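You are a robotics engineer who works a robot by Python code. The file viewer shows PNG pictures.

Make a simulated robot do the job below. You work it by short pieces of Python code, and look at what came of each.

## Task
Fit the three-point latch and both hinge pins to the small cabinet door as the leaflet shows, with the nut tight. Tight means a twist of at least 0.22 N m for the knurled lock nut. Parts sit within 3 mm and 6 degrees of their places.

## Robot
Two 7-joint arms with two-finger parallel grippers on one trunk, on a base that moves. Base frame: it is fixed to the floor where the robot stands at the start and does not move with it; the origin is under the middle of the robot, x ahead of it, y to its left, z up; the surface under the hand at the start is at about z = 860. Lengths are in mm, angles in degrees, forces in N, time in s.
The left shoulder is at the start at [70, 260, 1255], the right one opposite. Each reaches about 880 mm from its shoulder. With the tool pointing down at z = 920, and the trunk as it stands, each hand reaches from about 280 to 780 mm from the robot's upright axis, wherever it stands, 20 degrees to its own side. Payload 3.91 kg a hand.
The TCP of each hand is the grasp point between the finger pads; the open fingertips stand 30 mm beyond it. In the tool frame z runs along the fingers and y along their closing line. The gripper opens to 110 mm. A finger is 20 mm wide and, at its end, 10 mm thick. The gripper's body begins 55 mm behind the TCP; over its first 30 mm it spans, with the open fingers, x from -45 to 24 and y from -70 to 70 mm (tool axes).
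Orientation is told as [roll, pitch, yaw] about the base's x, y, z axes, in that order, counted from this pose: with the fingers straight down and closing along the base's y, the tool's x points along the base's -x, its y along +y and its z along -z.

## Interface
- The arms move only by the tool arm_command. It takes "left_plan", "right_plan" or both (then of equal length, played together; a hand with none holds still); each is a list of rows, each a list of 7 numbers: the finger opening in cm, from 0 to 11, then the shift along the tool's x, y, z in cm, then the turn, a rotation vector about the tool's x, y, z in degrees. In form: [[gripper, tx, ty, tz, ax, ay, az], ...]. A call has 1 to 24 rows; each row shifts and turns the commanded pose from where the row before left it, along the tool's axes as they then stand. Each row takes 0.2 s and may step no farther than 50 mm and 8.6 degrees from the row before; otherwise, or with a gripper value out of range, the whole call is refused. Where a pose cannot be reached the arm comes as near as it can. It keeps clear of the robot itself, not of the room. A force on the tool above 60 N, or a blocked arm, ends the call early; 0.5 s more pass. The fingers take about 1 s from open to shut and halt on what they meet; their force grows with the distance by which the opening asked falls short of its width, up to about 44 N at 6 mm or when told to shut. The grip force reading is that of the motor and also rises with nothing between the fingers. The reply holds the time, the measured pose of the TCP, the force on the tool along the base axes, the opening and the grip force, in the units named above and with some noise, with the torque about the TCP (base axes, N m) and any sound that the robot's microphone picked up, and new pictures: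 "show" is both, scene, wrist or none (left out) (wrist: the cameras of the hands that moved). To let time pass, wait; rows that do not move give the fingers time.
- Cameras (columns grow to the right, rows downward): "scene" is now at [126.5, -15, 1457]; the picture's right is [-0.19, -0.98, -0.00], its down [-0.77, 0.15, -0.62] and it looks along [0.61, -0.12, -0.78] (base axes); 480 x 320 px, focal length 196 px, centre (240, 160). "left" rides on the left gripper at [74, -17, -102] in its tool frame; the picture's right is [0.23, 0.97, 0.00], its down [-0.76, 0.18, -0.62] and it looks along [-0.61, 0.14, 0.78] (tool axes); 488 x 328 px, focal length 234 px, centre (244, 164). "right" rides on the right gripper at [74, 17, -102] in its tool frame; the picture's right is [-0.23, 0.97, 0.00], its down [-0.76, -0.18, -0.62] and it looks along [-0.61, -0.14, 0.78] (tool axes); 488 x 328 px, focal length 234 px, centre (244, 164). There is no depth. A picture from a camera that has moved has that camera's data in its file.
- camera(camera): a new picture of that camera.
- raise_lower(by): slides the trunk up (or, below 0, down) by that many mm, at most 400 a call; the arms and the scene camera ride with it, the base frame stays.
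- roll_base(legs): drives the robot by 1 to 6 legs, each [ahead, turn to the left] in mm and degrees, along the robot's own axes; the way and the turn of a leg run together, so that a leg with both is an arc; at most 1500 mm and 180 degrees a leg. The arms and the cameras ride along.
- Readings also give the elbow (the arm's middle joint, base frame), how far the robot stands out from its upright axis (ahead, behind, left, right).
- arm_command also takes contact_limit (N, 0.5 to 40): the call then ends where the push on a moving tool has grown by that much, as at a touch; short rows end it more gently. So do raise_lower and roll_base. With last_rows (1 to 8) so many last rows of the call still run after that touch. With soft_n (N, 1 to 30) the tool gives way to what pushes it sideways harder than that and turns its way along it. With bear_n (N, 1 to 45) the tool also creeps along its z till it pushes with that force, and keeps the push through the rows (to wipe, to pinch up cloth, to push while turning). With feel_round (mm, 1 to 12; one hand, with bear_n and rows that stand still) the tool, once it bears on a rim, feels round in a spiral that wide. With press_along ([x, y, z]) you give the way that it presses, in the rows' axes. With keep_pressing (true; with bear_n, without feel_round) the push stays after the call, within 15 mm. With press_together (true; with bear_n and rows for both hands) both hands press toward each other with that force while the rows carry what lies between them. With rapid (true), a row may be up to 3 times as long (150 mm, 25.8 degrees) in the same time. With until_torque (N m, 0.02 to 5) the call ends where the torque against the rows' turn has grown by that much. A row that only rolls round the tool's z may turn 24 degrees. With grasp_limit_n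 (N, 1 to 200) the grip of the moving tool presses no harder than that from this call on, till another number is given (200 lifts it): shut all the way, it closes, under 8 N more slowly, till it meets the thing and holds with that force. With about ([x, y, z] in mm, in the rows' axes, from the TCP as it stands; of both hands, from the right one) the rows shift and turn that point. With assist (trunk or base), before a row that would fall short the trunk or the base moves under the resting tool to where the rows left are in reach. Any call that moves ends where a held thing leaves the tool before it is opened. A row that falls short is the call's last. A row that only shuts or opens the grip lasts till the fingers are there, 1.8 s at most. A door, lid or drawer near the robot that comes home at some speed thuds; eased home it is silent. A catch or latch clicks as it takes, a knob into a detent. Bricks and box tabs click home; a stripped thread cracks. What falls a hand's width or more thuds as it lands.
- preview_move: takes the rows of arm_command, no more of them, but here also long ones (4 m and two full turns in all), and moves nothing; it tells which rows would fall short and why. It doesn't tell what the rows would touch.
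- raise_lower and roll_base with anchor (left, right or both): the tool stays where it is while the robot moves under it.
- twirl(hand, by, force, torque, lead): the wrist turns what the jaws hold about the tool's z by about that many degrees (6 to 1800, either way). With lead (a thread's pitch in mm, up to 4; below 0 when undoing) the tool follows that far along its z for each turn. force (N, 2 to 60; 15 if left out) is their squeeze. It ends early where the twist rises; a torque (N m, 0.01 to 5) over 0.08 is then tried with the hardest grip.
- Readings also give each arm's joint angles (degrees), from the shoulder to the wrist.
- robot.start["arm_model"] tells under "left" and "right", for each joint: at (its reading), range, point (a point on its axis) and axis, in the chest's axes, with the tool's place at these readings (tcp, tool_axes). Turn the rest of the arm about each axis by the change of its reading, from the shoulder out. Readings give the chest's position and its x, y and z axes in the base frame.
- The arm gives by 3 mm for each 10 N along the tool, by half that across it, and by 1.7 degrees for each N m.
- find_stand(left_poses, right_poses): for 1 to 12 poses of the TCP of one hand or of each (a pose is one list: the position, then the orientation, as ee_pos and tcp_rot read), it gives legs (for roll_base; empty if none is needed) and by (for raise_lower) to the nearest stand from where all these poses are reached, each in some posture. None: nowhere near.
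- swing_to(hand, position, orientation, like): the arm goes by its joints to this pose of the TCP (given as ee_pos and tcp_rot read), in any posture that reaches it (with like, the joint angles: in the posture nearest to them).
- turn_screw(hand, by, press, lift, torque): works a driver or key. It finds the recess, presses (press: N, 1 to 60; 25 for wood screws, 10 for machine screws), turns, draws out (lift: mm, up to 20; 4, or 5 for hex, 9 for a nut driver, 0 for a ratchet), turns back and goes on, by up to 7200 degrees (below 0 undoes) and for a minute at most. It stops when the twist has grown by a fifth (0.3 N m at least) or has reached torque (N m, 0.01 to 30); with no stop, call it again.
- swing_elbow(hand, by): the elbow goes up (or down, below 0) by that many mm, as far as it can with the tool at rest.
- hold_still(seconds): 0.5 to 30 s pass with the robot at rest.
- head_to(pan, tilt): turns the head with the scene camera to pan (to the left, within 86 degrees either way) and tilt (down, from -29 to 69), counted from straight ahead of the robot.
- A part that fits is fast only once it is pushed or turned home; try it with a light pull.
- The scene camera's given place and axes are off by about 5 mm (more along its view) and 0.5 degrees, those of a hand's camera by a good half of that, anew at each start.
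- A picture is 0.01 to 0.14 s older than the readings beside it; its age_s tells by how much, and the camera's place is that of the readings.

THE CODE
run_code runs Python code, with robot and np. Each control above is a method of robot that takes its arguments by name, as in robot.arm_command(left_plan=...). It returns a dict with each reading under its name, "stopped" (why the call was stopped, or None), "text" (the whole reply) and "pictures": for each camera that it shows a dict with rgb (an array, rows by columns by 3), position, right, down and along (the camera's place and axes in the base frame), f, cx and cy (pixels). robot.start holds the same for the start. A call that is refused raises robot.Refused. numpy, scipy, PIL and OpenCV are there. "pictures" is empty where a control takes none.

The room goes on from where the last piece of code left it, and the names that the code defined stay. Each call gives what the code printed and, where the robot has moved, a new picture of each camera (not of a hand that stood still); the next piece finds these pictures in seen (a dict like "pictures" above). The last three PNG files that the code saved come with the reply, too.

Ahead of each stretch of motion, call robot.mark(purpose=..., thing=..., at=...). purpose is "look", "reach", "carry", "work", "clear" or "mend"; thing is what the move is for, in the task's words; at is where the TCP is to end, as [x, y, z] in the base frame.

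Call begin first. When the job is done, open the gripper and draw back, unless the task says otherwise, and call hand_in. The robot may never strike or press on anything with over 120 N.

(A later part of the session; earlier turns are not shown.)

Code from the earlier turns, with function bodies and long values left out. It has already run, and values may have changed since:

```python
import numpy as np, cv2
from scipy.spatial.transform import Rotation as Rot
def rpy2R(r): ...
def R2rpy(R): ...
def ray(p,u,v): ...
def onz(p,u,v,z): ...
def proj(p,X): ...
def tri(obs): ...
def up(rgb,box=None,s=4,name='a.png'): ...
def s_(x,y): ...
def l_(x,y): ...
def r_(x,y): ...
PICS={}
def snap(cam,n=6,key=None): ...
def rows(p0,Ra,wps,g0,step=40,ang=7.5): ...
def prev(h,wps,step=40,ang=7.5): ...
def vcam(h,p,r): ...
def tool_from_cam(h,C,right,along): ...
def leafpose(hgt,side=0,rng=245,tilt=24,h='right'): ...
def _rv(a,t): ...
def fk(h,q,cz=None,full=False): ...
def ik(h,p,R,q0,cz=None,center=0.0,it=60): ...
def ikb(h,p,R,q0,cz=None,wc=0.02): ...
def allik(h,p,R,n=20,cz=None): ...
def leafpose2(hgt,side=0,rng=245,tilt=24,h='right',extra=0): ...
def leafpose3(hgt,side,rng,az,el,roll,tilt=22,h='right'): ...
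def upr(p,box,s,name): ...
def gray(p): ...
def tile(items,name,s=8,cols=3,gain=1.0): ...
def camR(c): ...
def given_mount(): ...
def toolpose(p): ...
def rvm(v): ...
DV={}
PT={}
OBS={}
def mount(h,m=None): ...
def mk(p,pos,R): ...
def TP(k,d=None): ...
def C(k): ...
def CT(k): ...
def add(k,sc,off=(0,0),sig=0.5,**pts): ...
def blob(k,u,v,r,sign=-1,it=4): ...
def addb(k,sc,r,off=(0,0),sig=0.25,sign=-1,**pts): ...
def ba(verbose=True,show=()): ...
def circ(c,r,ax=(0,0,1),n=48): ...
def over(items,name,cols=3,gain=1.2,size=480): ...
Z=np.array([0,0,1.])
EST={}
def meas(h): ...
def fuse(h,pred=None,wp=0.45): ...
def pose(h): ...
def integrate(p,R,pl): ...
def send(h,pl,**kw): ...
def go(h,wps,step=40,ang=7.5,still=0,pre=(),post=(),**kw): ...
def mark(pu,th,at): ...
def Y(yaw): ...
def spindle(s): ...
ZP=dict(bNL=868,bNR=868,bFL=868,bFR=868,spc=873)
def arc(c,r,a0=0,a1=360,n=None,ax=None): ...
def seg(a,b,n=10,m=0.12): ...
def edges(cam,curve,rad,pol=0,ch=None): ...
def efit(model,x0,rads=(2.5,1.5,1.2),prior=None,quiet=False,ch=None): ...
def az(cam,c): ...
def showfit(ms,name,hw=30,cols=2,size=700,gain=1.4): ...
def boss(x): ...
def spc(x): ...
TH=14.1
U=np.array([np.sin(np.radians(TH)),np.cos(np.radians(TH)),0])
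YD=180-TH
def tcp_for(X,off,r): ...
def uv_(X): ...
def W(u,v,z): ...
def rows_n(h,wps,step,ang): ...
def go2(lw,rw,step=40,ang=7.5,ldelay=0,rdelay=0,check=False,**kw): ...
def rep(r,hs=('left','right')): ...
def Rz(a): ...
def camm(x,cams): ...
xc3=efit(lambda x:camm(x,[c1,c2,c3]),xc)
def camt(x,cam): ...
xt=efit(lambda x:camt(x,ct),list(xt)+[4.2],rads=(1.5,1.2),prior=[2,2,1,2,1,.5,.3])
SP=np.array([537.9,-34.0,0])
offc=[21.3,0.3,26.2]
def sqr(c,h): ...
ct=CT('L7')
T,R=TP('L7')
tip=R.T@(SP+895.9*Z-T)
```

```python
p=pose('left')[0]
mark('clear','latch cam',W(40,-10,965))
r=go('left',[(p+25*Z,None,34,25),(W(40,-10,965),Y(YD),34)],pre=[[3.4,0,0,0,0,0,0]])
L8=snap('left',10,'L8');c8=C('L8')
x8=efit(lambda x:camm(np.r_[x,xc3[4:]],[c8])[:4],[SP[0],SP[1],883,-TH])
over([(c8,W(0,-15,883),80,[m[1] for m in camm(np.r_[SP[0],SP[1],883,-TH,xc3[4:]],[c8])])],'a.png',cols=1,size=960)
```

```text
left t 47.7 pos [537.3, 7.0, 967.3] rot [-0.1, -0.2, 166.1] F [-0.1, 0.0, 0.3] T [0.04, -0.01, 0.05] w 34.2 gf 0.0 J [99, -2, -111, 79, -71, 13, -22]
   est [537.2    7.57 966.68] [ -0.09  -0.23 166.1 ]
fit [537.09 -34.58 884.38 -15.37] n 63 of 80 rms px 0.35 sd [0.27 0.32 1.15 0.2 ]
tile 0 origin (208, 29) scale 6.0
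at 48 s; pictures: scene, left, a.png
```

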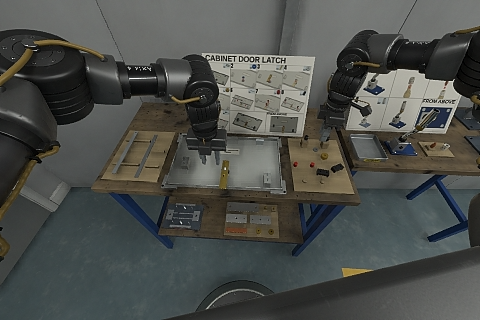

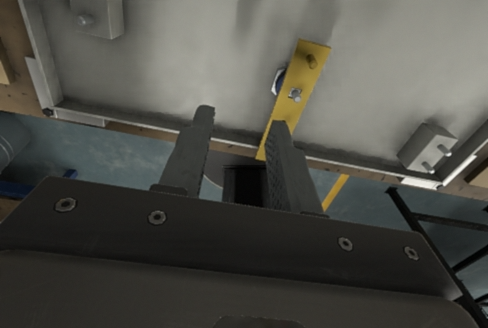

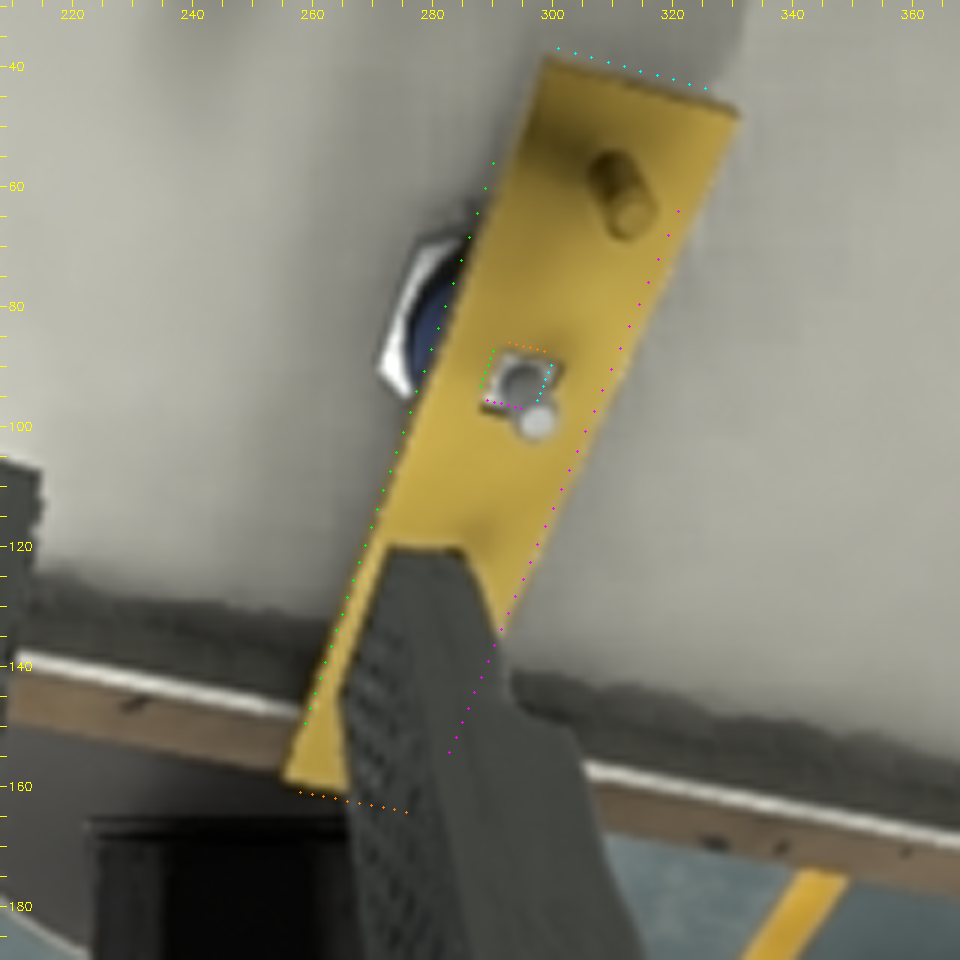

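```python
def camw(x,cams):
    O=np.array(x[:3]);A=Rot.from_euler('xyz',[x[5],x[4],x[3]],degrees=True).as_matrix();w_,lf,ln,hh=12.05,38,75,4.2;P_=lambda a,b,z=0:O+A@np.array([a,b,z]);o=[]
    for cam in cams:
        o+=[(cam,seg(P_(lf,w_),P_(-ln,w_),30,.03)),(cam,seg(P_(lf,-w_),P_(-35,-w_),30,.03)),(cam,seg(P_(lf,w_,-3),P_(lf,-w_,-3))),(cam,seg(P_(-ln,w_),P_(-ln,2)))]
    return o
add('L8',6,(208,29),sig=.3,spin=(538,423));add('L8',1,sNL=(48.5,112.5))
ba(False)
c8=C('L8')
x8=efit(lambda x:camw(x,[c8]),[SP[0],SP[1],884,-TH,-4,0],prior=[.5,.5,1,2,10,.3])
showfit(camw(x8,[c8]),'a.png',hw=80,size=900)
```

```text
left [-0.75  2.85  2.99 -0.21 -0.15  0.  ] sd [0.32 0.28 0.33 0.1  0.08 0.07] at [ 72.65 -14.63 -98.94]
right [-1.05  3.71  2.96  0.36  0.03  0.08] sd [0.28 0.22 0.26 0.09 0.07 0.05] at [  71.55   20.61 -101.13]
scene [-2.9   1.22  2.9   0.05 -0.12 -0.09] sd [3.61 3.41 1.9  0.26 0.26 0.16] at [-2.9   1.22  2.9 ]
L1 d [ 0.01 -0.28  0.19 -0.06  0.01 -0.  ] rms 0.3 {'camNR': [-0.5, -0.9], 'pL2': [0.7, 0.6]}
L4 d [ 0.58 -0.03 -0.16 -0.02 -0.03  0.04] rms 0.42 {'sNR': [0.4, -1.1]}
R6 d [ 0.11  0.4   0.41  0.03  0.   -0.  ] rms 0.32 {'bNL': [1.0, -0.0]}
fit [537.7  -34.   885.12 -14.3   -4.18  -0.04] n 80 of 80 rms px 0.27 sd [0.23 0.23 0.83 0.23 0.51 0.3 ]
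tile 0 origin (209, 25) scale 5.625
at 48 s; pictures: a.png
```

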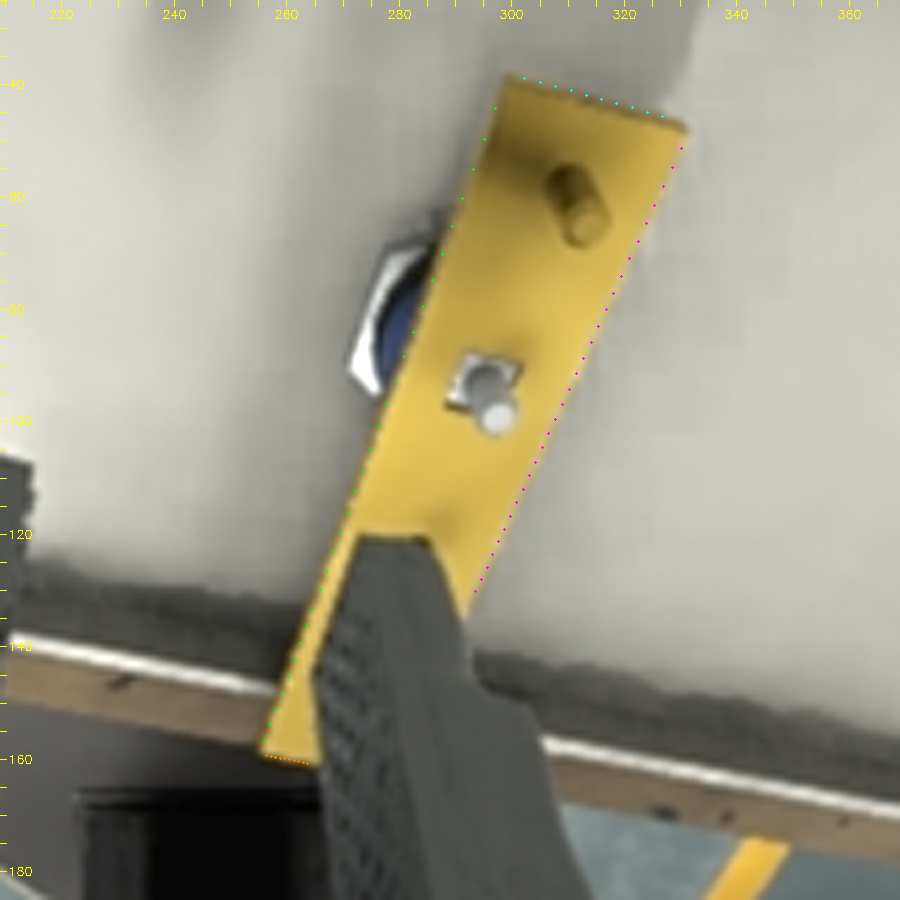

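```python
wa=PT['wash'];EST['right']=TP('R12');EST['left']=TP('L8')
mark('reach','washer',[wa[0],wa[1],898.5])
r=go2([(W(311,122,965),Y(YD),30)],[([wa[0],wa[1],935],Y(68),28,14),([wa[0],wa[1],910],Y(68),28,9),([wa[0],wa[1],903],Y(68),28,4)])
L9=snap('left',10,'L9');R13=snap('right',10,'R13')
up(L9,(0,0,488,240),3,'a.png')
c=C('R13')
xw=efit(lambda x:[(c,arc([x[0],x[1],870],x[2],az(c,wa)+100,az(c,wa)+260)),(c,arc([x[0],x[1],870],x[2],az(c,wa)-70,az(c,wa)+70),1)],[wa[0],wa[1],10])
over([(c,wa,30,[arc([xw[0],xw[1],870],xw[2]),arc([xw[0],xw[1],870],3.2),arc([xw[0],xw[1],868],xw[2])]),(c,wa,130,[])],'b.png',cols=2,size=720);print(TP('R13')[0],wa)
```

```text
8 left hand would fall short: row 8 (row 8: joint 3 at its end (1 is at the shoulder); short by 32.0 mm and 0.0 degrees; another posture of the arm reaches the last pose; with assist the robot looks for a place from which the rows are in reach)
fit [ 577.35 -399.72   10.05] n 37 of 37 rms px 0.14 sd [0.12 0.11 0.08]
tile 0 origin (207, 60) scale 12.0
tile 1 origin (107, -40) scale 2.769
[ 573.7  -400.65  974.24] [ 577.7  -399.35  870.1 ]
at 48 s; pictures: scene, a.png, b.png
```

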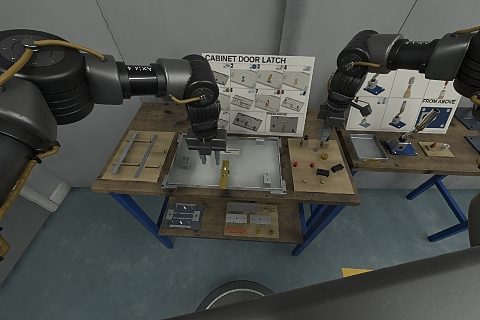

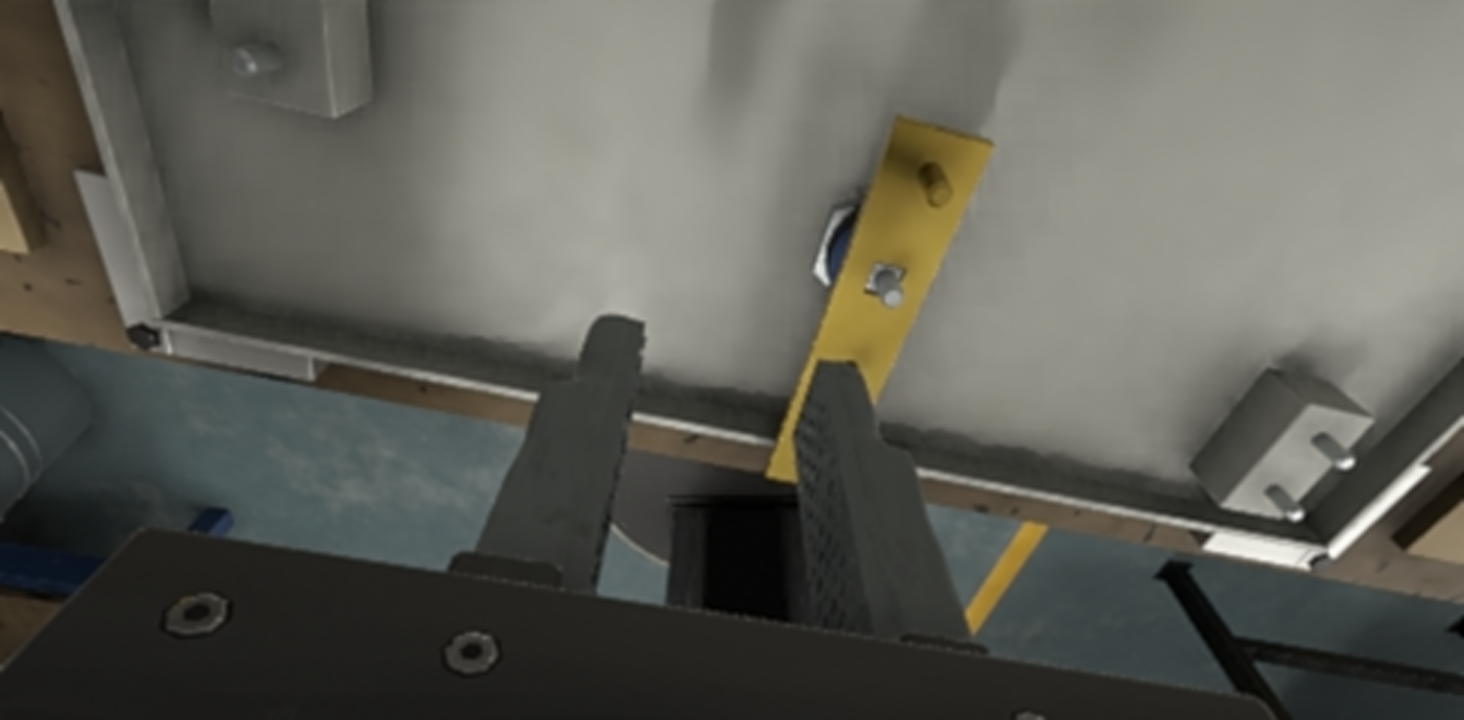

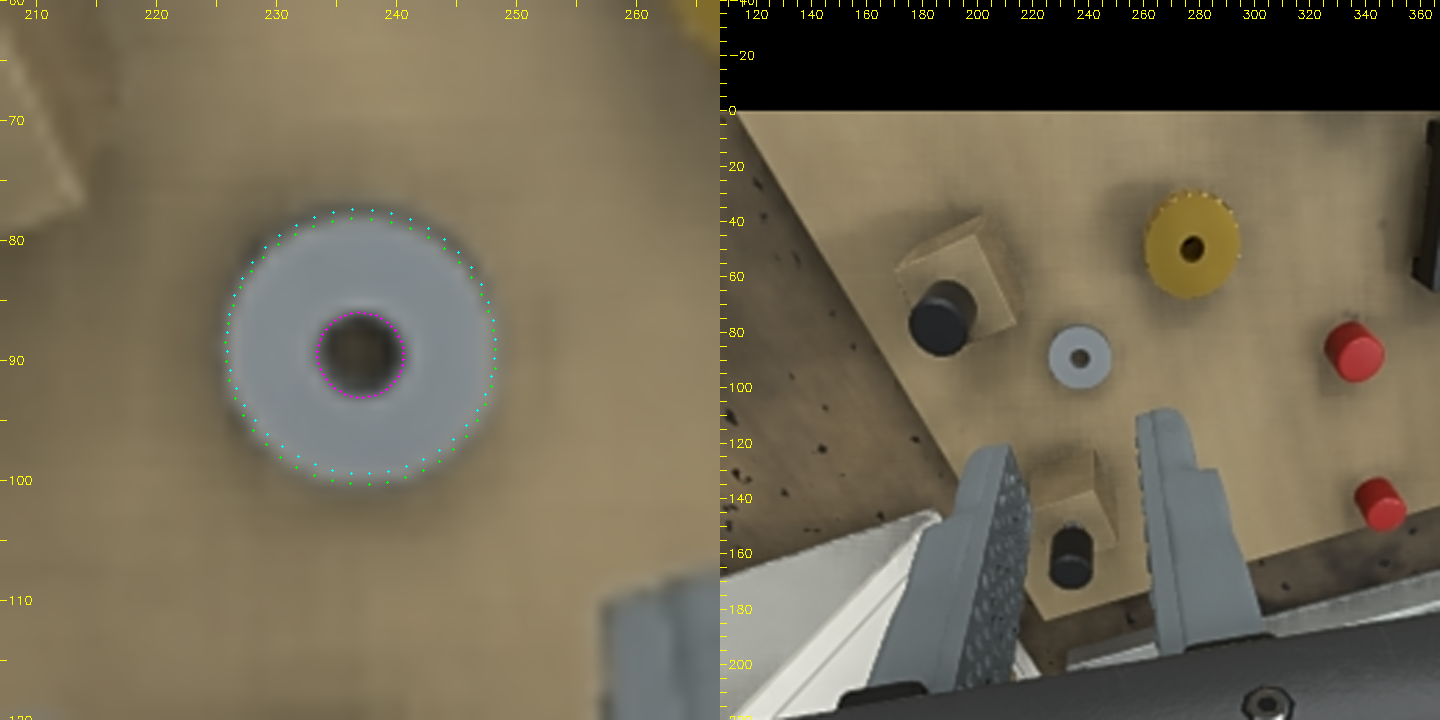

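```python
for k in ('L9','R13'): del PICS[k]
kl=tri([(C('R1'),1331/3,62/3),(C('L0'),750/3,538/3)]);print('left knuckle inner',kl,uv_(kl[0]))
for z in (880,884): print(z,'L outer',uv_(onz(C('L1'),60+1345/4,95/4,z)),'L inner',uv_(onz(C('R1'),1331/3,62/3,z)),'R outer',uv_(onz(C('R0'),1291/3,487/3,z)))
print('rodB far',uv_(onz(C('S0'),80+380/5,40+478/5,883)),uv_(onz(C('L0'),955/3,622/3,883)),'rodA far',uv_(onz(C('S0'),80+282/5,40+459/5,883)))
def tiltR(yaw,t): return rpy2R(Y(yaw))@rvm([0,t,0])   # t>0: fingers lean toward camera side
def reach(h,p,R,dx,cz):
    best=None
    for q7 in (-120,0,120):
        q,er,mg,el=ikb(h,np.array(p)-[dx,0,0],R,[95,10,-118,70,-62,10,q7],cz)
        if best is None or (er>1,-mg)<(best[1]>1,-best[2]): best=(q,er,mg)
    return best
tests=[('rodB',"left",W(311,100,906),Y(YD)),('rodA',"left",W(389,100,906),Y(YD)),('rodA70',"left",W(389,70,906),Y(YD)),('rodB70',"left",W(311,70,906),Y(YD)),('putL',"left",W(65,28,910),Y(YD-90)),('putR',"left",W(-65,-28,910),Y(YD+90)),('putR95',"left",W(-95,-28,910),Y(YD+90)),
('capF',"right",W(0,28,915),Y(YD)),('guideL',"right",W(150,28,915),Y(YD)),('guideL',"right",W(150,28,915),Y(YD-90)),
('pinL',"right",W(80,157,903),tiltR(YD+90,45)),('pinR',"right",W(-80,157,903),tiltR(YD-90,45)),('pinR0',"right",W(-35,157,903),tiltR(YD-90,45)),('pinR30',"right",W(-40,157,907),tiltR(YD-90,30)),
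('pick1',"right",W(-320,148,930),tiltR(YD-90,-45)),('pick1b',"right",W(-310,130,930),tiltR(20,-45)),('pick2',"right",W(-362,148,930),tiltR(YD+90,-45)),('pick2b',"right",W(-368,135,930),tiltR(300,-45))]
for nme,h,p,R in tests:
    print(nme.ljust(8),end='')
    for dx,cz in [(0,1255),(0,1150),(50,1255),(50,1150),(90,1200)]:
        q,er,mg=reach(h,p,R,dx,cz);print(' | e%3.0f m%3.0f q2 %3.0f q4 %3.0f'%(er,mg,q[1],q[3]),end='')
    print()
```

```text
left knuckle inner (array([712.86,  36.7 , 883.05]), [0.38, 0.38]) [111.2  152.47 883.05]
880 L outer [137.3  150.85 880.  ] L inner [114.38 153.55 880.  ] R outer [-135.56  154.82  880.  ]
884 L outer [139.61 150.91 884.  ] L inner [109.65 151.63 884.  ] R outer [-139.64  151.78  884.  ]
rodB far [301.49 156.95 883.  ] [299.76 158.16 883.  ] rodA far [390.92 174.36 883.  ]
rodB     | e  3 m  0 q2  -1 q4  23 | e  0 m  1 q2   0 q4  29 | e  0 m 21 q2  13 q4  53 | e  0 m 18 q2  14 q4  60 | e  0 m 21 q2  20 q4  74
rodA     | e 18 m  0 q2   6 q4  21 | e 15 m  0 q2   6 q4  26 | e  0 m 19 q2  14 q4  39 | e  0 m 15 q2  16 q4  48 | e  0 m 19 q2  24 q4  66
rodA70   | e  0 m  4 q2   7 q4  24 | e  0 m  7 q2   9 q4  31 | e  0 m 21 q2  22 q4  56 | e  0 m 17 q2  23 q4  63 | e  0 m 20 q2  29 q4  76
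rodB70   | e  0 m 19 q2   8 q4  39 | e  0 m 16 q2  10 q4  49 | e  0 m 22 q2  18 q4  66 | e  0 m 19 q2  19 q4  72 | e  0 m 21 q2  24 q4  84
putL     | e  0 m 17 q2  -6 q4  65 | e  0 m 18 q2  -5 q4  73 | e  0 m 21 q2  -2 q4  81 | e  0 m 21 q2  -2 q4  88 | e  0 m 22 q2  -1 q4  95
putR     | e  0 m  6 q2 -17 q4  69 | e  0 m  7 q2 -16 q4  76 | e  0 m  7 q2 -16 q4  82 | e  0 m  8 q2 -15 q4  89 | e  0 m  7 q2 -16 q4  94
putR95   | e  0 m  1 q2 -22 q4  62 | e  0 m  2 q2 -21 q4  71 | e  0 m  3 q2 -20 q4  76 | e  0 m  4 q2 -19 q4  83 | e  0 m  3 q2 -20 q4  89
capF     | e  0 m 21 q2  -2 q4  74 | e  0 m 22 q2  -1 q4  81 | e  0 m 24 q2   1 q4  88 | e  0 m 25 q2   2 q4  94 | e  0 m 25 q2   2 q4 102
guideL   | e 28 m  0 q2 -23 q4  42 | e 22 m  0 q2 -23 q4  48 | e  5 m  0 q2 -23 q4  42 | e  0 m  0 q2 -23 q4  51 | e  0 m  3 q2 -20 q4  65
guideL   | e309 m  0 q2 -23 q4  85 | e 22 m  0 q2 -23 q4  48 | e  5 m  0 q2 -23 q4  42 | e  0 m  0 q2 -23 q4  51 | e  0 m  3 q2 -20 q4  65
pinL     | e  0 m 27 q2   4 q4  41 | e  0 m 32 q2   9 q4  53 | e  0 m 37 q2  14 q4  62 | e  0 m 40 q2  17 q4  72 | e  0 m 43 q2  20 q4  80
pinR     | e392 m  0 q2 -23 q4 133 | e268 m  0 q2  -1 q4  15 | e 62 m  0 q2 -18 q4  45 | e260 m  0 q2  -3 q4  33 | e330 m  0 q2 -23 q4 143
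pinR0    | e107 m  0 q2 -22 q4  31 | e267 m  0 q2  -5 q4  20 | e 80 m  0 q2 -22 q4  41 | e253 m  0 q2  -7 q4  34 | e 57 m  0 q2 -22 q4  56
pinR30   | e 65 m  0 q2 -21 q4  24 | e198 m  0 q2  -5 q4   2 | e 31 m  0 q2 -22 q4  27 | e 27 m  0 q2 -20 q4  43 | e  3 m  0 q2 -22 q4  43
pick1    | e  0 m 42 q2  53 q4  68 | e  0 m 37 q2  56 q4  76 | e  0 m 43 q2  62 q4  82 | e  0 m 37 q2  65 q4  89 | e  0 m 40 q2  70 q4  96
pick1b   | e  0 m 38 q2  65 q4 106 | e  0 m 31 q2  67 q4 113 | e  0 m 28 q2  70 q4 116 | e  0 m 21 q2  73 q4 123 | e  0 m 17 q2  77 q4 127
pick2    | e  0 m  0 q2   8 q4  54 | e 23 m  0 q2  13 q4  72 | e  0 m  0 q2  14 q4  75 | e 14 m  0 q2  15 q4  87 | e  0 m  0 q2  17 q4  93
pick2b   | e  0 m  9 q2  36 q4 102 | e  0 m  6 q2  26 q4 104 | e  0 m  5 q2  39 q4 112 | e  0 m  3 q2  27 q4 117 | e  0 m  2 q2  26 q4 122
at 48 s; pictures: none, as the robot has not moved
```

```python
wa=np.array([577.55,-399.55,870])
mark('reach','washer',[wa[0],wa[1],898.5])
r=go2([(W(306,110,965)-[70,0,0],Y(YD),30)],[([wa[0],wa[1],935],Y(68),28,14),([wa[0],wa[1],910],Y(68),28,9),([wa[0],wa[1],903],Y(68),28,4)])
assert r
L9=snap('left',10,'L9');R13=snap('right',10,'R13')
c=C('R13')
xw=efit(lambda x:[(c,arc([x[0],x[1],870],x[2],az(c,wa)+120,az(c,wa)+240)),(c,arc([x[0],x[1],870],x[2],az(c,wa)-70,az(c,wa)+70))],[wa[0],wa[1],10])
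over([(c,wa,30,[arc([xw[0],xw[1],870],xw[2]),arc([xw[0],xw[1],870],3.2),arc([xw[0],xw[1],868],xw[2])]),(c,wa,130,[])],'b.png',cols=2,size=720);print(TP('R13')[0],wa)
```

```text
8 every row is in reach
left t 49.9 pos [647.6, 235.3, 963.3] rot [0.2, 0.0, 166.1] F [-0.6, 0.7, -0.1] T [0.05, 0.01, 0.0] w 30.2 gf 0.1 J [99, 16, -122, 62, -67, 22, -56]
right t 49.9 pos [578.4, -400.9, 902.4] rot [-0.2, -0.1, 67.8] F [-0.2, -0.5, 0.0] T [-0.02, -0.01, 0.0] w 27.5 gf 0.1 J [94, 41, -118, 78, -65, 8, 60]
   est left [648.43 235.78 963.12] [  0.18  -0.   166.01]
   est right [ 577.44 -400.4   902.9 ] [-0.15 -0.13 67.86]
fit [ 577.64 -399.63   10.13] n 31 of 32 rms px 0.22 sd [0.11 0.11 0.07]
tile 0 origin (209, 97) scale 12.0
tile 1 origin (109, -3) scale 2.769
[ 577.43 -400.55  902.88] [ 577.55 -399.55  870.  ]
at 50 s; pictures: scene, right, left, b.png
```

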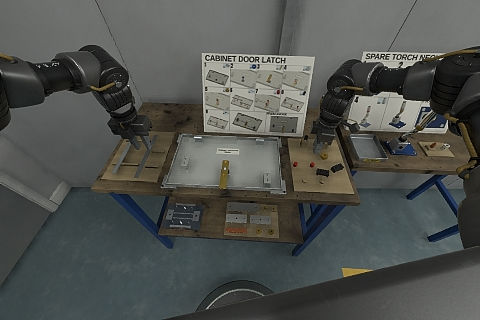

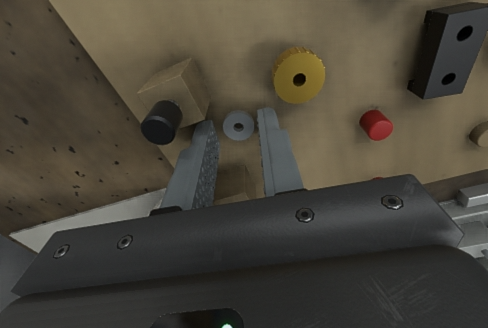

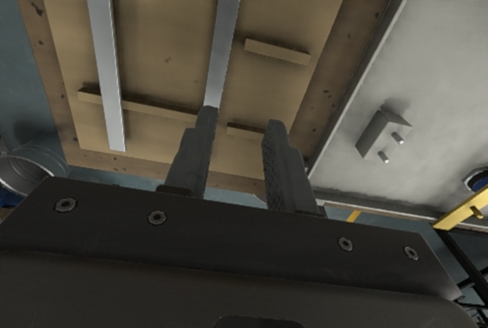

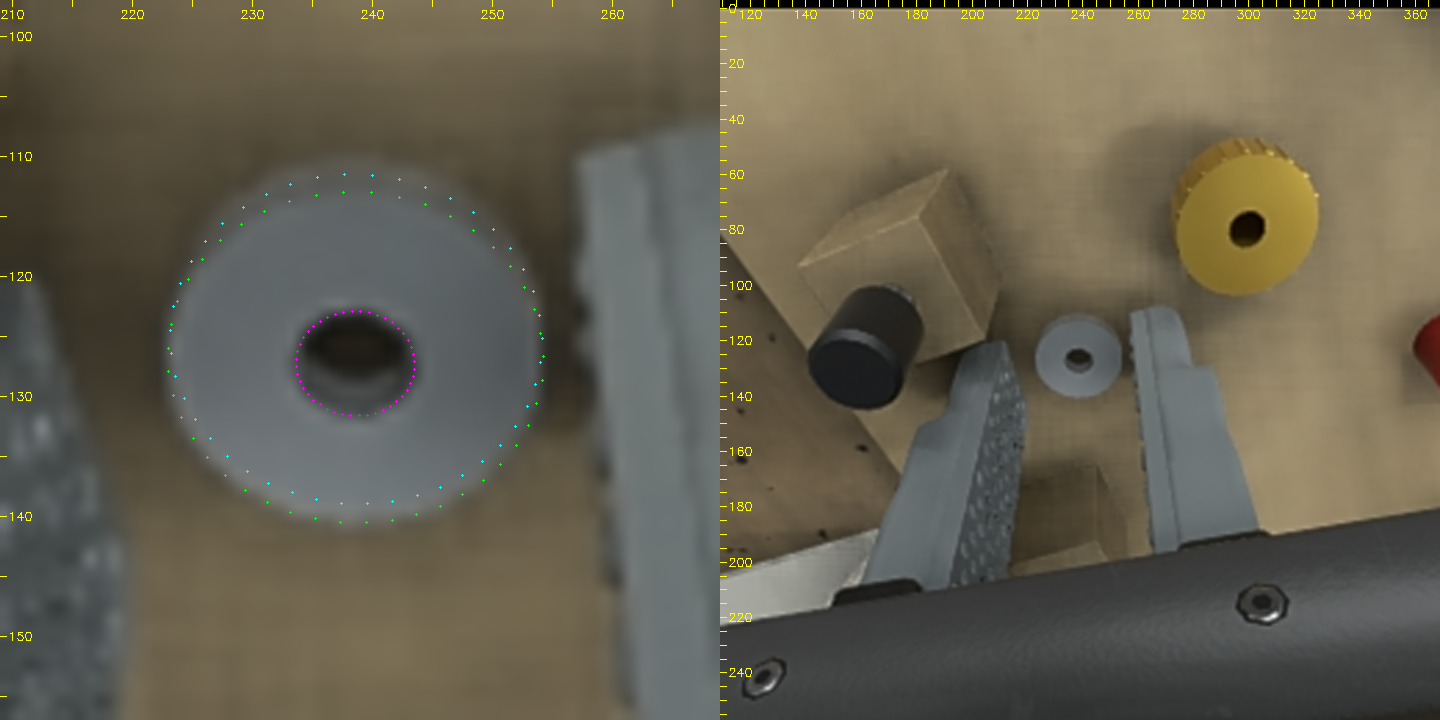

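```python
ZP['wash']=872
add('R13',12,(209,97),sig=.3,wash=(356,364));addb('R13',1,8.5,nut=(299.5,79.5));addb('R13',1,10,gB1=(465,33),gB2=(448.5,78.5))
add('R13',2.769,(109,-3),pin2=(856-720,373))
ba(False,show=('wash','nut','pin2','spin'))
r=send('right',[[2.8,0,0,.13,0,0,0]]*3,contact_limit=3)
r=send('right',[[0]*7],grasp_limit_n=20)
p=pose('right')[0]
mark('carry','washer',SP+915*Z)
r=go('right',[(p+12*Z,None,0,12),(p+72*Z,None,0,30),(W(-60,20,975),Y(YD-90),0),(W(0,0,962),Y(YD-90),0,20)])
R14=snap('right',10,'R14');ct=CT('R14');c=C('R14')
def wsh(x): return [(ct,arc([x[0],x[1],x[2]],x[3],-75,75)),(ct,arc([x[0],x[1],x[2]+x[4]],x[3],130,230)),(ct,arc([x[0],x[1],x[2]],10,140,225)),(ct,arc([x[0],x[1],x[2]+x[4]],10,-55,45))]
xw=efit(wsh,[0,0,27,3.3,4],prior=[2,2,.5,.5,.5])
over([(ct,[0,0,27],36,[m[1] for m in wsh(xw)]),(c,SP+890*Z,70,[arc(SP+895.9*Z,2.2)]+[m[1] for m in camw(x8,[c])])],'a.png',cols=2,size=720)
```

```text
left [-0.88  2.98  2.92 -0.2  -0.15 -0.  ] sd [0.32 0.28 0.33 0.1  0.08 0.07] at [ 72.65 -14.6  -98.98]
right [-1.03  3.58  2.96  0.36  0.03  0.09] sd [0.26 0.22 0.26 0.09 0.06 0.05] at [  71.59   20.63 -101.2 ]
scene [-3.21  1.37  2.66  0.08 -0.08 -0.09] sd [3.63 3.41 1.9  0.26 0.26 0.16] at [-3.21  1.37  2.66]
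L1 d [ 0.02 -0.28  0.2  -0.06  0.01 -0.  ] rms 0.3 {'camNR': [-0.5, -0.9], 'pL2': [0.7, 0.6]}
L4 d [ 0.63 -0.02 -0.16 -0.02 -0.03  0.04] rms 0.43 {'sNR': [0.4, -1.1]}
R6 d [0.12 0.36 0.44 0.03 0.   0.  ] rms 0.32 {'bNL': [1.0, -0.1]}
nut [ 531.5  -410.97  887.36] [0.22 0.29 0.69]
pin2 [ 589.11 -438.99  919.27] [0.87 0.37 1.48]
spin [537.97 -34.34 896.26] [0.24 0.21 0.45]
wash [ 577.1  -399.95  871.96] [0.27 0.26 0.29]
right t 50.8 pos [578.4, -399.8, 899.3] rot [-0.1, 0.0, 67.8] F [-0.5, 0.8, 0.7] T [0.02, 0.01, 0.0] w 27.5 gf 0.3 J [94, 40, -118, 77, -65, 8, 60]
   est [ 578.03 -399.71  899.15] [-0.15 -0.09 67.83]
right t 52.0 pos [578.5, -400.0, 899.6] rot [-0.1, -0.1, 68.0] F [-0.8, -0.2, 0.6] T [-0.02, 0.03, -0.03] w 17.6 gf 17.3 J [94, 40, -118, 77, -65, 8, 60]
  NOTE: None {'left_mean force': [0.11, 0.07, 0.25], 'right_mean force': [-0.23, 0.01, -0.05]}
   est [ 577.83 -399.67  899.22] [-0.09 -0.08 67.97]
right t 55.5 pos [537.2, -34.0, 961.9] rot [0.1, 0.2, 75.6] F [0.6, 0.1, 0.2] T [0.02, 0.01, -0.01] w 17.5 gf 16.8 J [98, 2, -110, 83, -72, 10, 95]
   est [537.54 -34.01 961.85] [ 0.06  0.11 75.79]
fit [ 1.16  0.05 27.1   3.26  3.68] n 51 of 52 rms px 0.25 sd [0.33 0.14 0.5  0.11 0.39]
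tile 0 origin (202, 95) scale 10.0
tile 1 origin (168, 32) scale 5.143
at 55 s; pictures: scene, right, a.png
```

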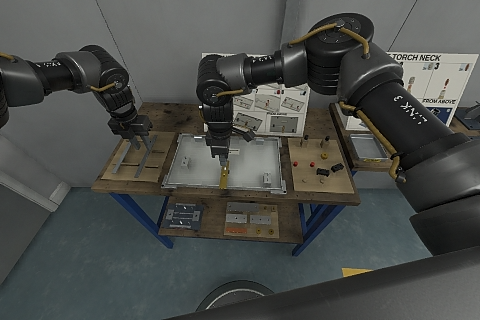

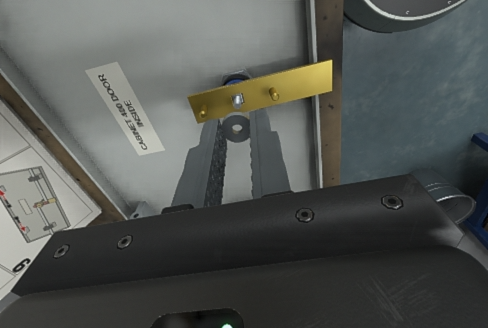

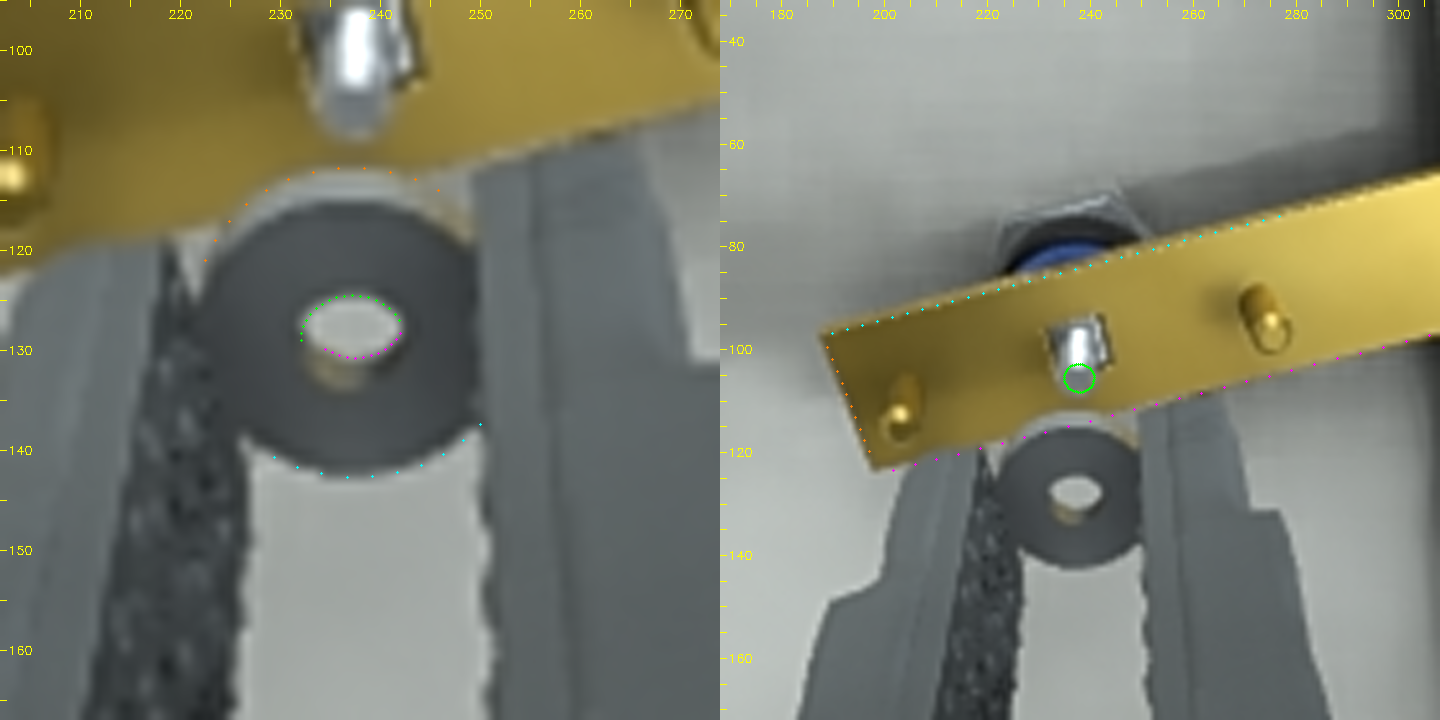

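```python
def onplane(cam,u,v,p0,nn):
    o,d=ray(cam,u,v);return o+d*((np.array(p0)-o)@np.array(nn))/(d@np.array(nn))
for x,y in [(1278,511),(1238,508),(1225,405),(1142,420),(832,598),(878,575),(903,480)]:
    print(onplane(ct,168+(x-720)/5.143,32+y/5.143,[9.7,0,0],[1,0,0]))
add('R14',10,(202,95),sig=.4,spin=(356,108))
add('R14',5.143,(168,32),sF=(900-720,424),sN=(1274-720,335));add('L8',6,(208,29),sF=(632,217))
add('R14',1,lab2=(118,62));add('R6',3,lab2=(64,114))
ba(False,show=('spin','sF','lab2'))
c=C('R14');print(uv_(PT['sF']),uv_(onplane(c,*OBS[('R14','sN')][:2],SP,U)))
nt=PT['nut']
cv=[arc(nt,14),arc(nt-10*Z,14),arc(nt-19.4*Z,8)]
over([(C(k),nt-8*Z,hw,cv) for k,hw in [('R13',40),('R12',28),('R0',15),('R3',40),('S0',10),('R2',20)]],'a.png',gain=1.6)
```

```text
[ 9.7  22.99  1.2 ]
[ 9.7  19.23  3.26]
[ 9.7  19.69 26.3 ]
[ 9.7  10.01 27.03]
[  9.7  -23.29   1.75]
[  9.7  -18.7    4.45]
[  9.7  -18.83  24.82]
left [-0.88  2.97  2.92 -0.2  -0.14 -0.01] sd [0.32 0.28 0.32 0.1  0.08 0.07] at [ 72.65 -14.61 -98.98]
right [-1.    3.61  2.97  0.35  0.03  0.08] sd [0.26 0.21 0.26 0.09 0.06 0.05] at [  71.62   20.64 -101.16]
scene [-3.21  1.45  2.62  0.08 -0.08 -0.1 ] sd [3.63 3.42 1.89 0.26 0.26 0.16] at [-3.21  1.45  2.62]
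L1 d [ 0.02 -0.27  0.2  -0.06  0.01 -0.  ] rms 0.29 {'camNR': [-0.5, -0.9], 'pL2': [0.7, 0.6]}
L4 d [ 0.61 -0.01 -0.2  -0.02 -0.03  0.04] rms 0.42 {'sNR': [0.4, -1.1]}
R14 d [ 0.08  0.1   0.25 -0.01 -0.02  0.03] rms 29.44 {'lab2': [-0.2, 72.1]}
R6 d [ 0.04  0.27  0.16  0.03  0.03 -0.02] rms 0.37 {'bNL': [1.0, -0.1], 'lab2': [0.9, -0.2]}
lab2 [615.46 -64.05 922.89] [0.5  0.6  0.82]
sF [563.87 -41.19 900.01] [0.35 0.35 0.8 ]
spin [537.99 -34.35 896.29] [0.22 0.2  0.42]
[ -0.64  26.94 900.01] [  0.   -28.81 896.61]
tile 0 origin (257, 35) scale 6.0
tile 1 origin (249, 20) scale 8.571
tile 2 origin (289, 110) scale 16.0
tile 3 origin (69, -44) scale 6.0
tile 4 origin (314, 147) scale 24.0
tile 5 origin (211, 54) scale 12.0
at 55 s; pictures: a.png
```

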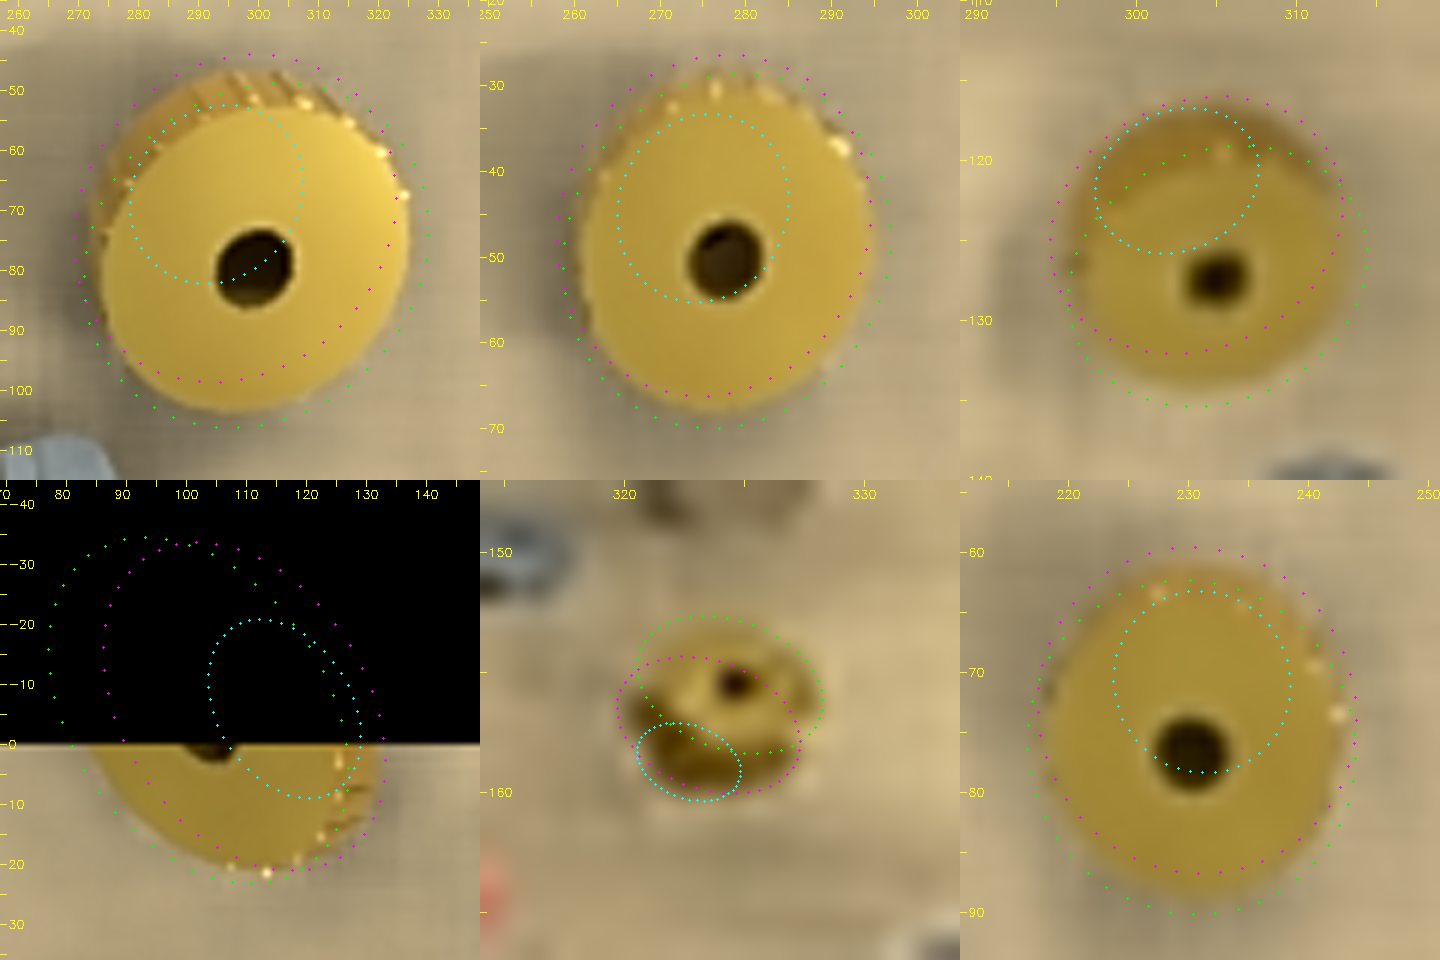

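```python
del OBS[('R14','lab2')];del OBS[('R6','lab2')]
ba(False,show=('spin',))
SP=np.array([537.95,-34.25,0]);EST['right']=TP('R14');c14=C('R14')
def camw2(x,cams):
    O=np.array(x[:3]);A=Rot.from_euler('xyz',[x[5],x[4],x[3]],degrees=True).as_matrix();w_,lf,ln=12.05,38,75;P_=lambda a,b,z=0:O+A@np.array([a,b,z]);o=[]
    for cam in cams:
        o+=[(cam,seg(P_(-48,w_),P_(-ln,w_),15,.03)),(cam,seg(P_(-30,-w_,-3),P_(-ln,-w_,-3),20,.03)),(cam,seg(P_(lf,w_),P_(lf,-w_))),(cam,seg(P_(-ln,w_),P_(-ln,-w_))),(cam,seg(P_(lf,-w_,-3),P_(22,-w_,-3),8,.03))]
    return o
x14=efit(lambda x:camw2(x,[c14]),x8,prior=[1,1,1,1,1,.2])
offw=[1.16,.05,31];RW=Y(YD-90)
mark('carry','washer',tcp_for(SP+884*Z,offw,RW))
r=go('right',[(tcp_for(SP+905*Z,offw,RW),RW,0,10),(tcp_for(SP+899*Z,offw,RW),RW,0,3)])
R15=snap('right',10,'R15')
def localize(k,model,rads=(2.5,1.5,1.2),sp=(.5,.5,.4,.07,.07,.07),d0=None):
    def m(d):
        DV[k]=np.array(d);return model(C(k))
    d=efit(m,np.zeros(6),rads,prior=sp);DV[k]=d;h=PICS[k]['cam']
    if h!='scene': EST[h]=TP(k)
    return m(d)
ms=localize('R15',lambda c:camw2(x14,[c]))
T,R=TP('R15');tip=R.T@(SP+896.2*Z-T);print(tip)
over([(C('R15'),SP+890*Z,130,[m[1] for m in ms]),(CT('R15'),[1,0,27],20,[arc(tip,2.2),arc([1.16,.05,tip[2]],2.2)])],'a.png',cols=2,size=720,gain=1.5)
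```

```text
left [-0.86  2.99  2.89 -0.2  -0.15 -0.  ] sd [0.32 0.28 0.33 0.1  0.08 0.07] at [ 72.67 -14.6  -99.  ]
right [-1.03  3.58  2.94  0.37  0.03  0.09] sd [0.26 0.21 0.26 0.09 0.06 0.05] at [  71.59   20.62 -101.2 ]
scene [-3.22  1.36  2.65  0.07 -0.08 -0.09] sd [3.63 3.41 1.9  0.26 0.26 0.16] at [-3.22  1.36  2.65]
L1 d [ 0.03 -0.28  0.2  -0.06  0.01 -0.  ] rms 0.3 {'camNR': [-0.5, -0.9]}
L4 d [ 0.63 -0.01 -0.17 -0.02 -0.03  0.04] rms 0.43 {'sNR': [0.4, -1.1]}
R6 d [0.14 0.38 0.47 0.03 0.   0.  ] rms 0.32 {'bNL': [1.0, -0.1]}
spin [538.01 -34.33 896.34] [0.21 0.19 0.42]
fit [537.4  -33.15 885.08 -14.89  -6.35  -0.11] n 62 of 63 rms px 0.28 sd [0.44 0.18 0.71 0.41 1.12 0.23]
right t 56.8 pos [538.7, -33.0, 930.1] rot [-0.3, -0.5, 76.3] F [0.0, 0.4, -0.4] T [0.0, 0.03, 0.02] w 17.5 gf 16.9 J [96, 1, -113, 82, -68, 8, 95]
   est [538.2  -33.07 929.92] [-0.29 -0.45 76.26]
fit [ 0.03 -0.2   0.08  0.01 -0.01  0.03] n 63 of 63 rms px 0.4 sd [0.12 0.13 0.2  0.07 0.07 0.07]
[ 1.3   0.21 33.79]
tile 0 origin (108, -11) scale 2.769
tile 1 origin (217, 110) scale 18.0
at 57 s; pictures: scene, right, a.png
```

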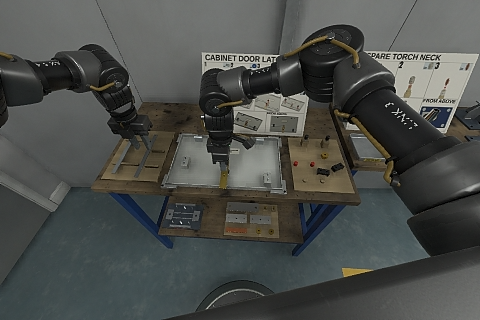

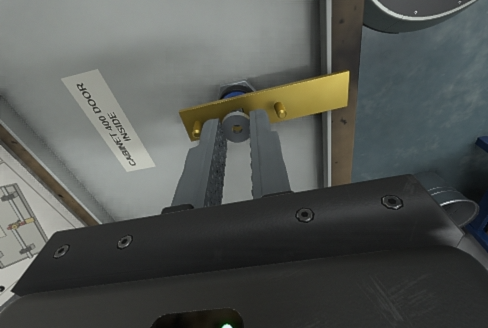

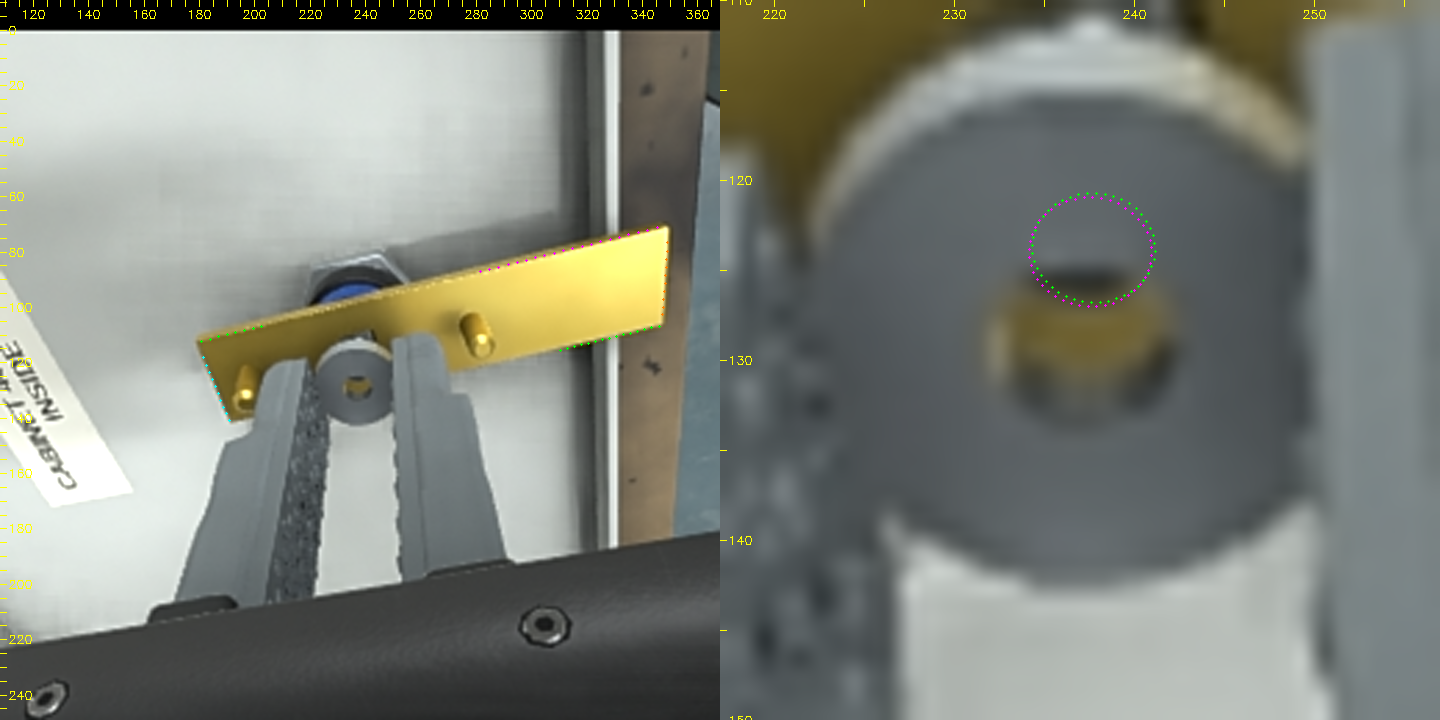

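```python
R=pose('right')[1]
r=go('right',[(tcp_for(SP+897*Z,offw,R),None,0,2),(tcp_for(SP+879*Z,offw,R),None,0,1.5)],contact_limit=5)
R16=snap('right',8,'R16');over([(CT('R16'),[1,0,27],60,[]),(C('R16'),SP+890*Z,130,[m[1] for m in camw2([SP[0],SP[1],883,-TH,0,0],[c14])])],'a.png',cols=2,size=720,gain=1.5)
```

```text
right t 59.8 pos [538.1, -33.5, 915.5] rot [-0.3, -0.5, 76.3] F [0.2, -0.6, 0.0] T [-0.02, 0.0, -0.01] w 17.5 gf 17.2 J [94, 1, -113, 81, -67, 7, 94]
  NOTE: stopped in row 13 (right hand): the force on the tool changed by as much as was asked; the commanded pose now lies on the row's line, as far along as the tool got {}
   est [537.84 -32.55 916.12] [-0.32 -0.46 76.31]
tile 0 origin (177, 70) scale 6.0
tile 1 origin (106, -1) scale 2.769
at 60 s; pictures: scene, right, a.png
```

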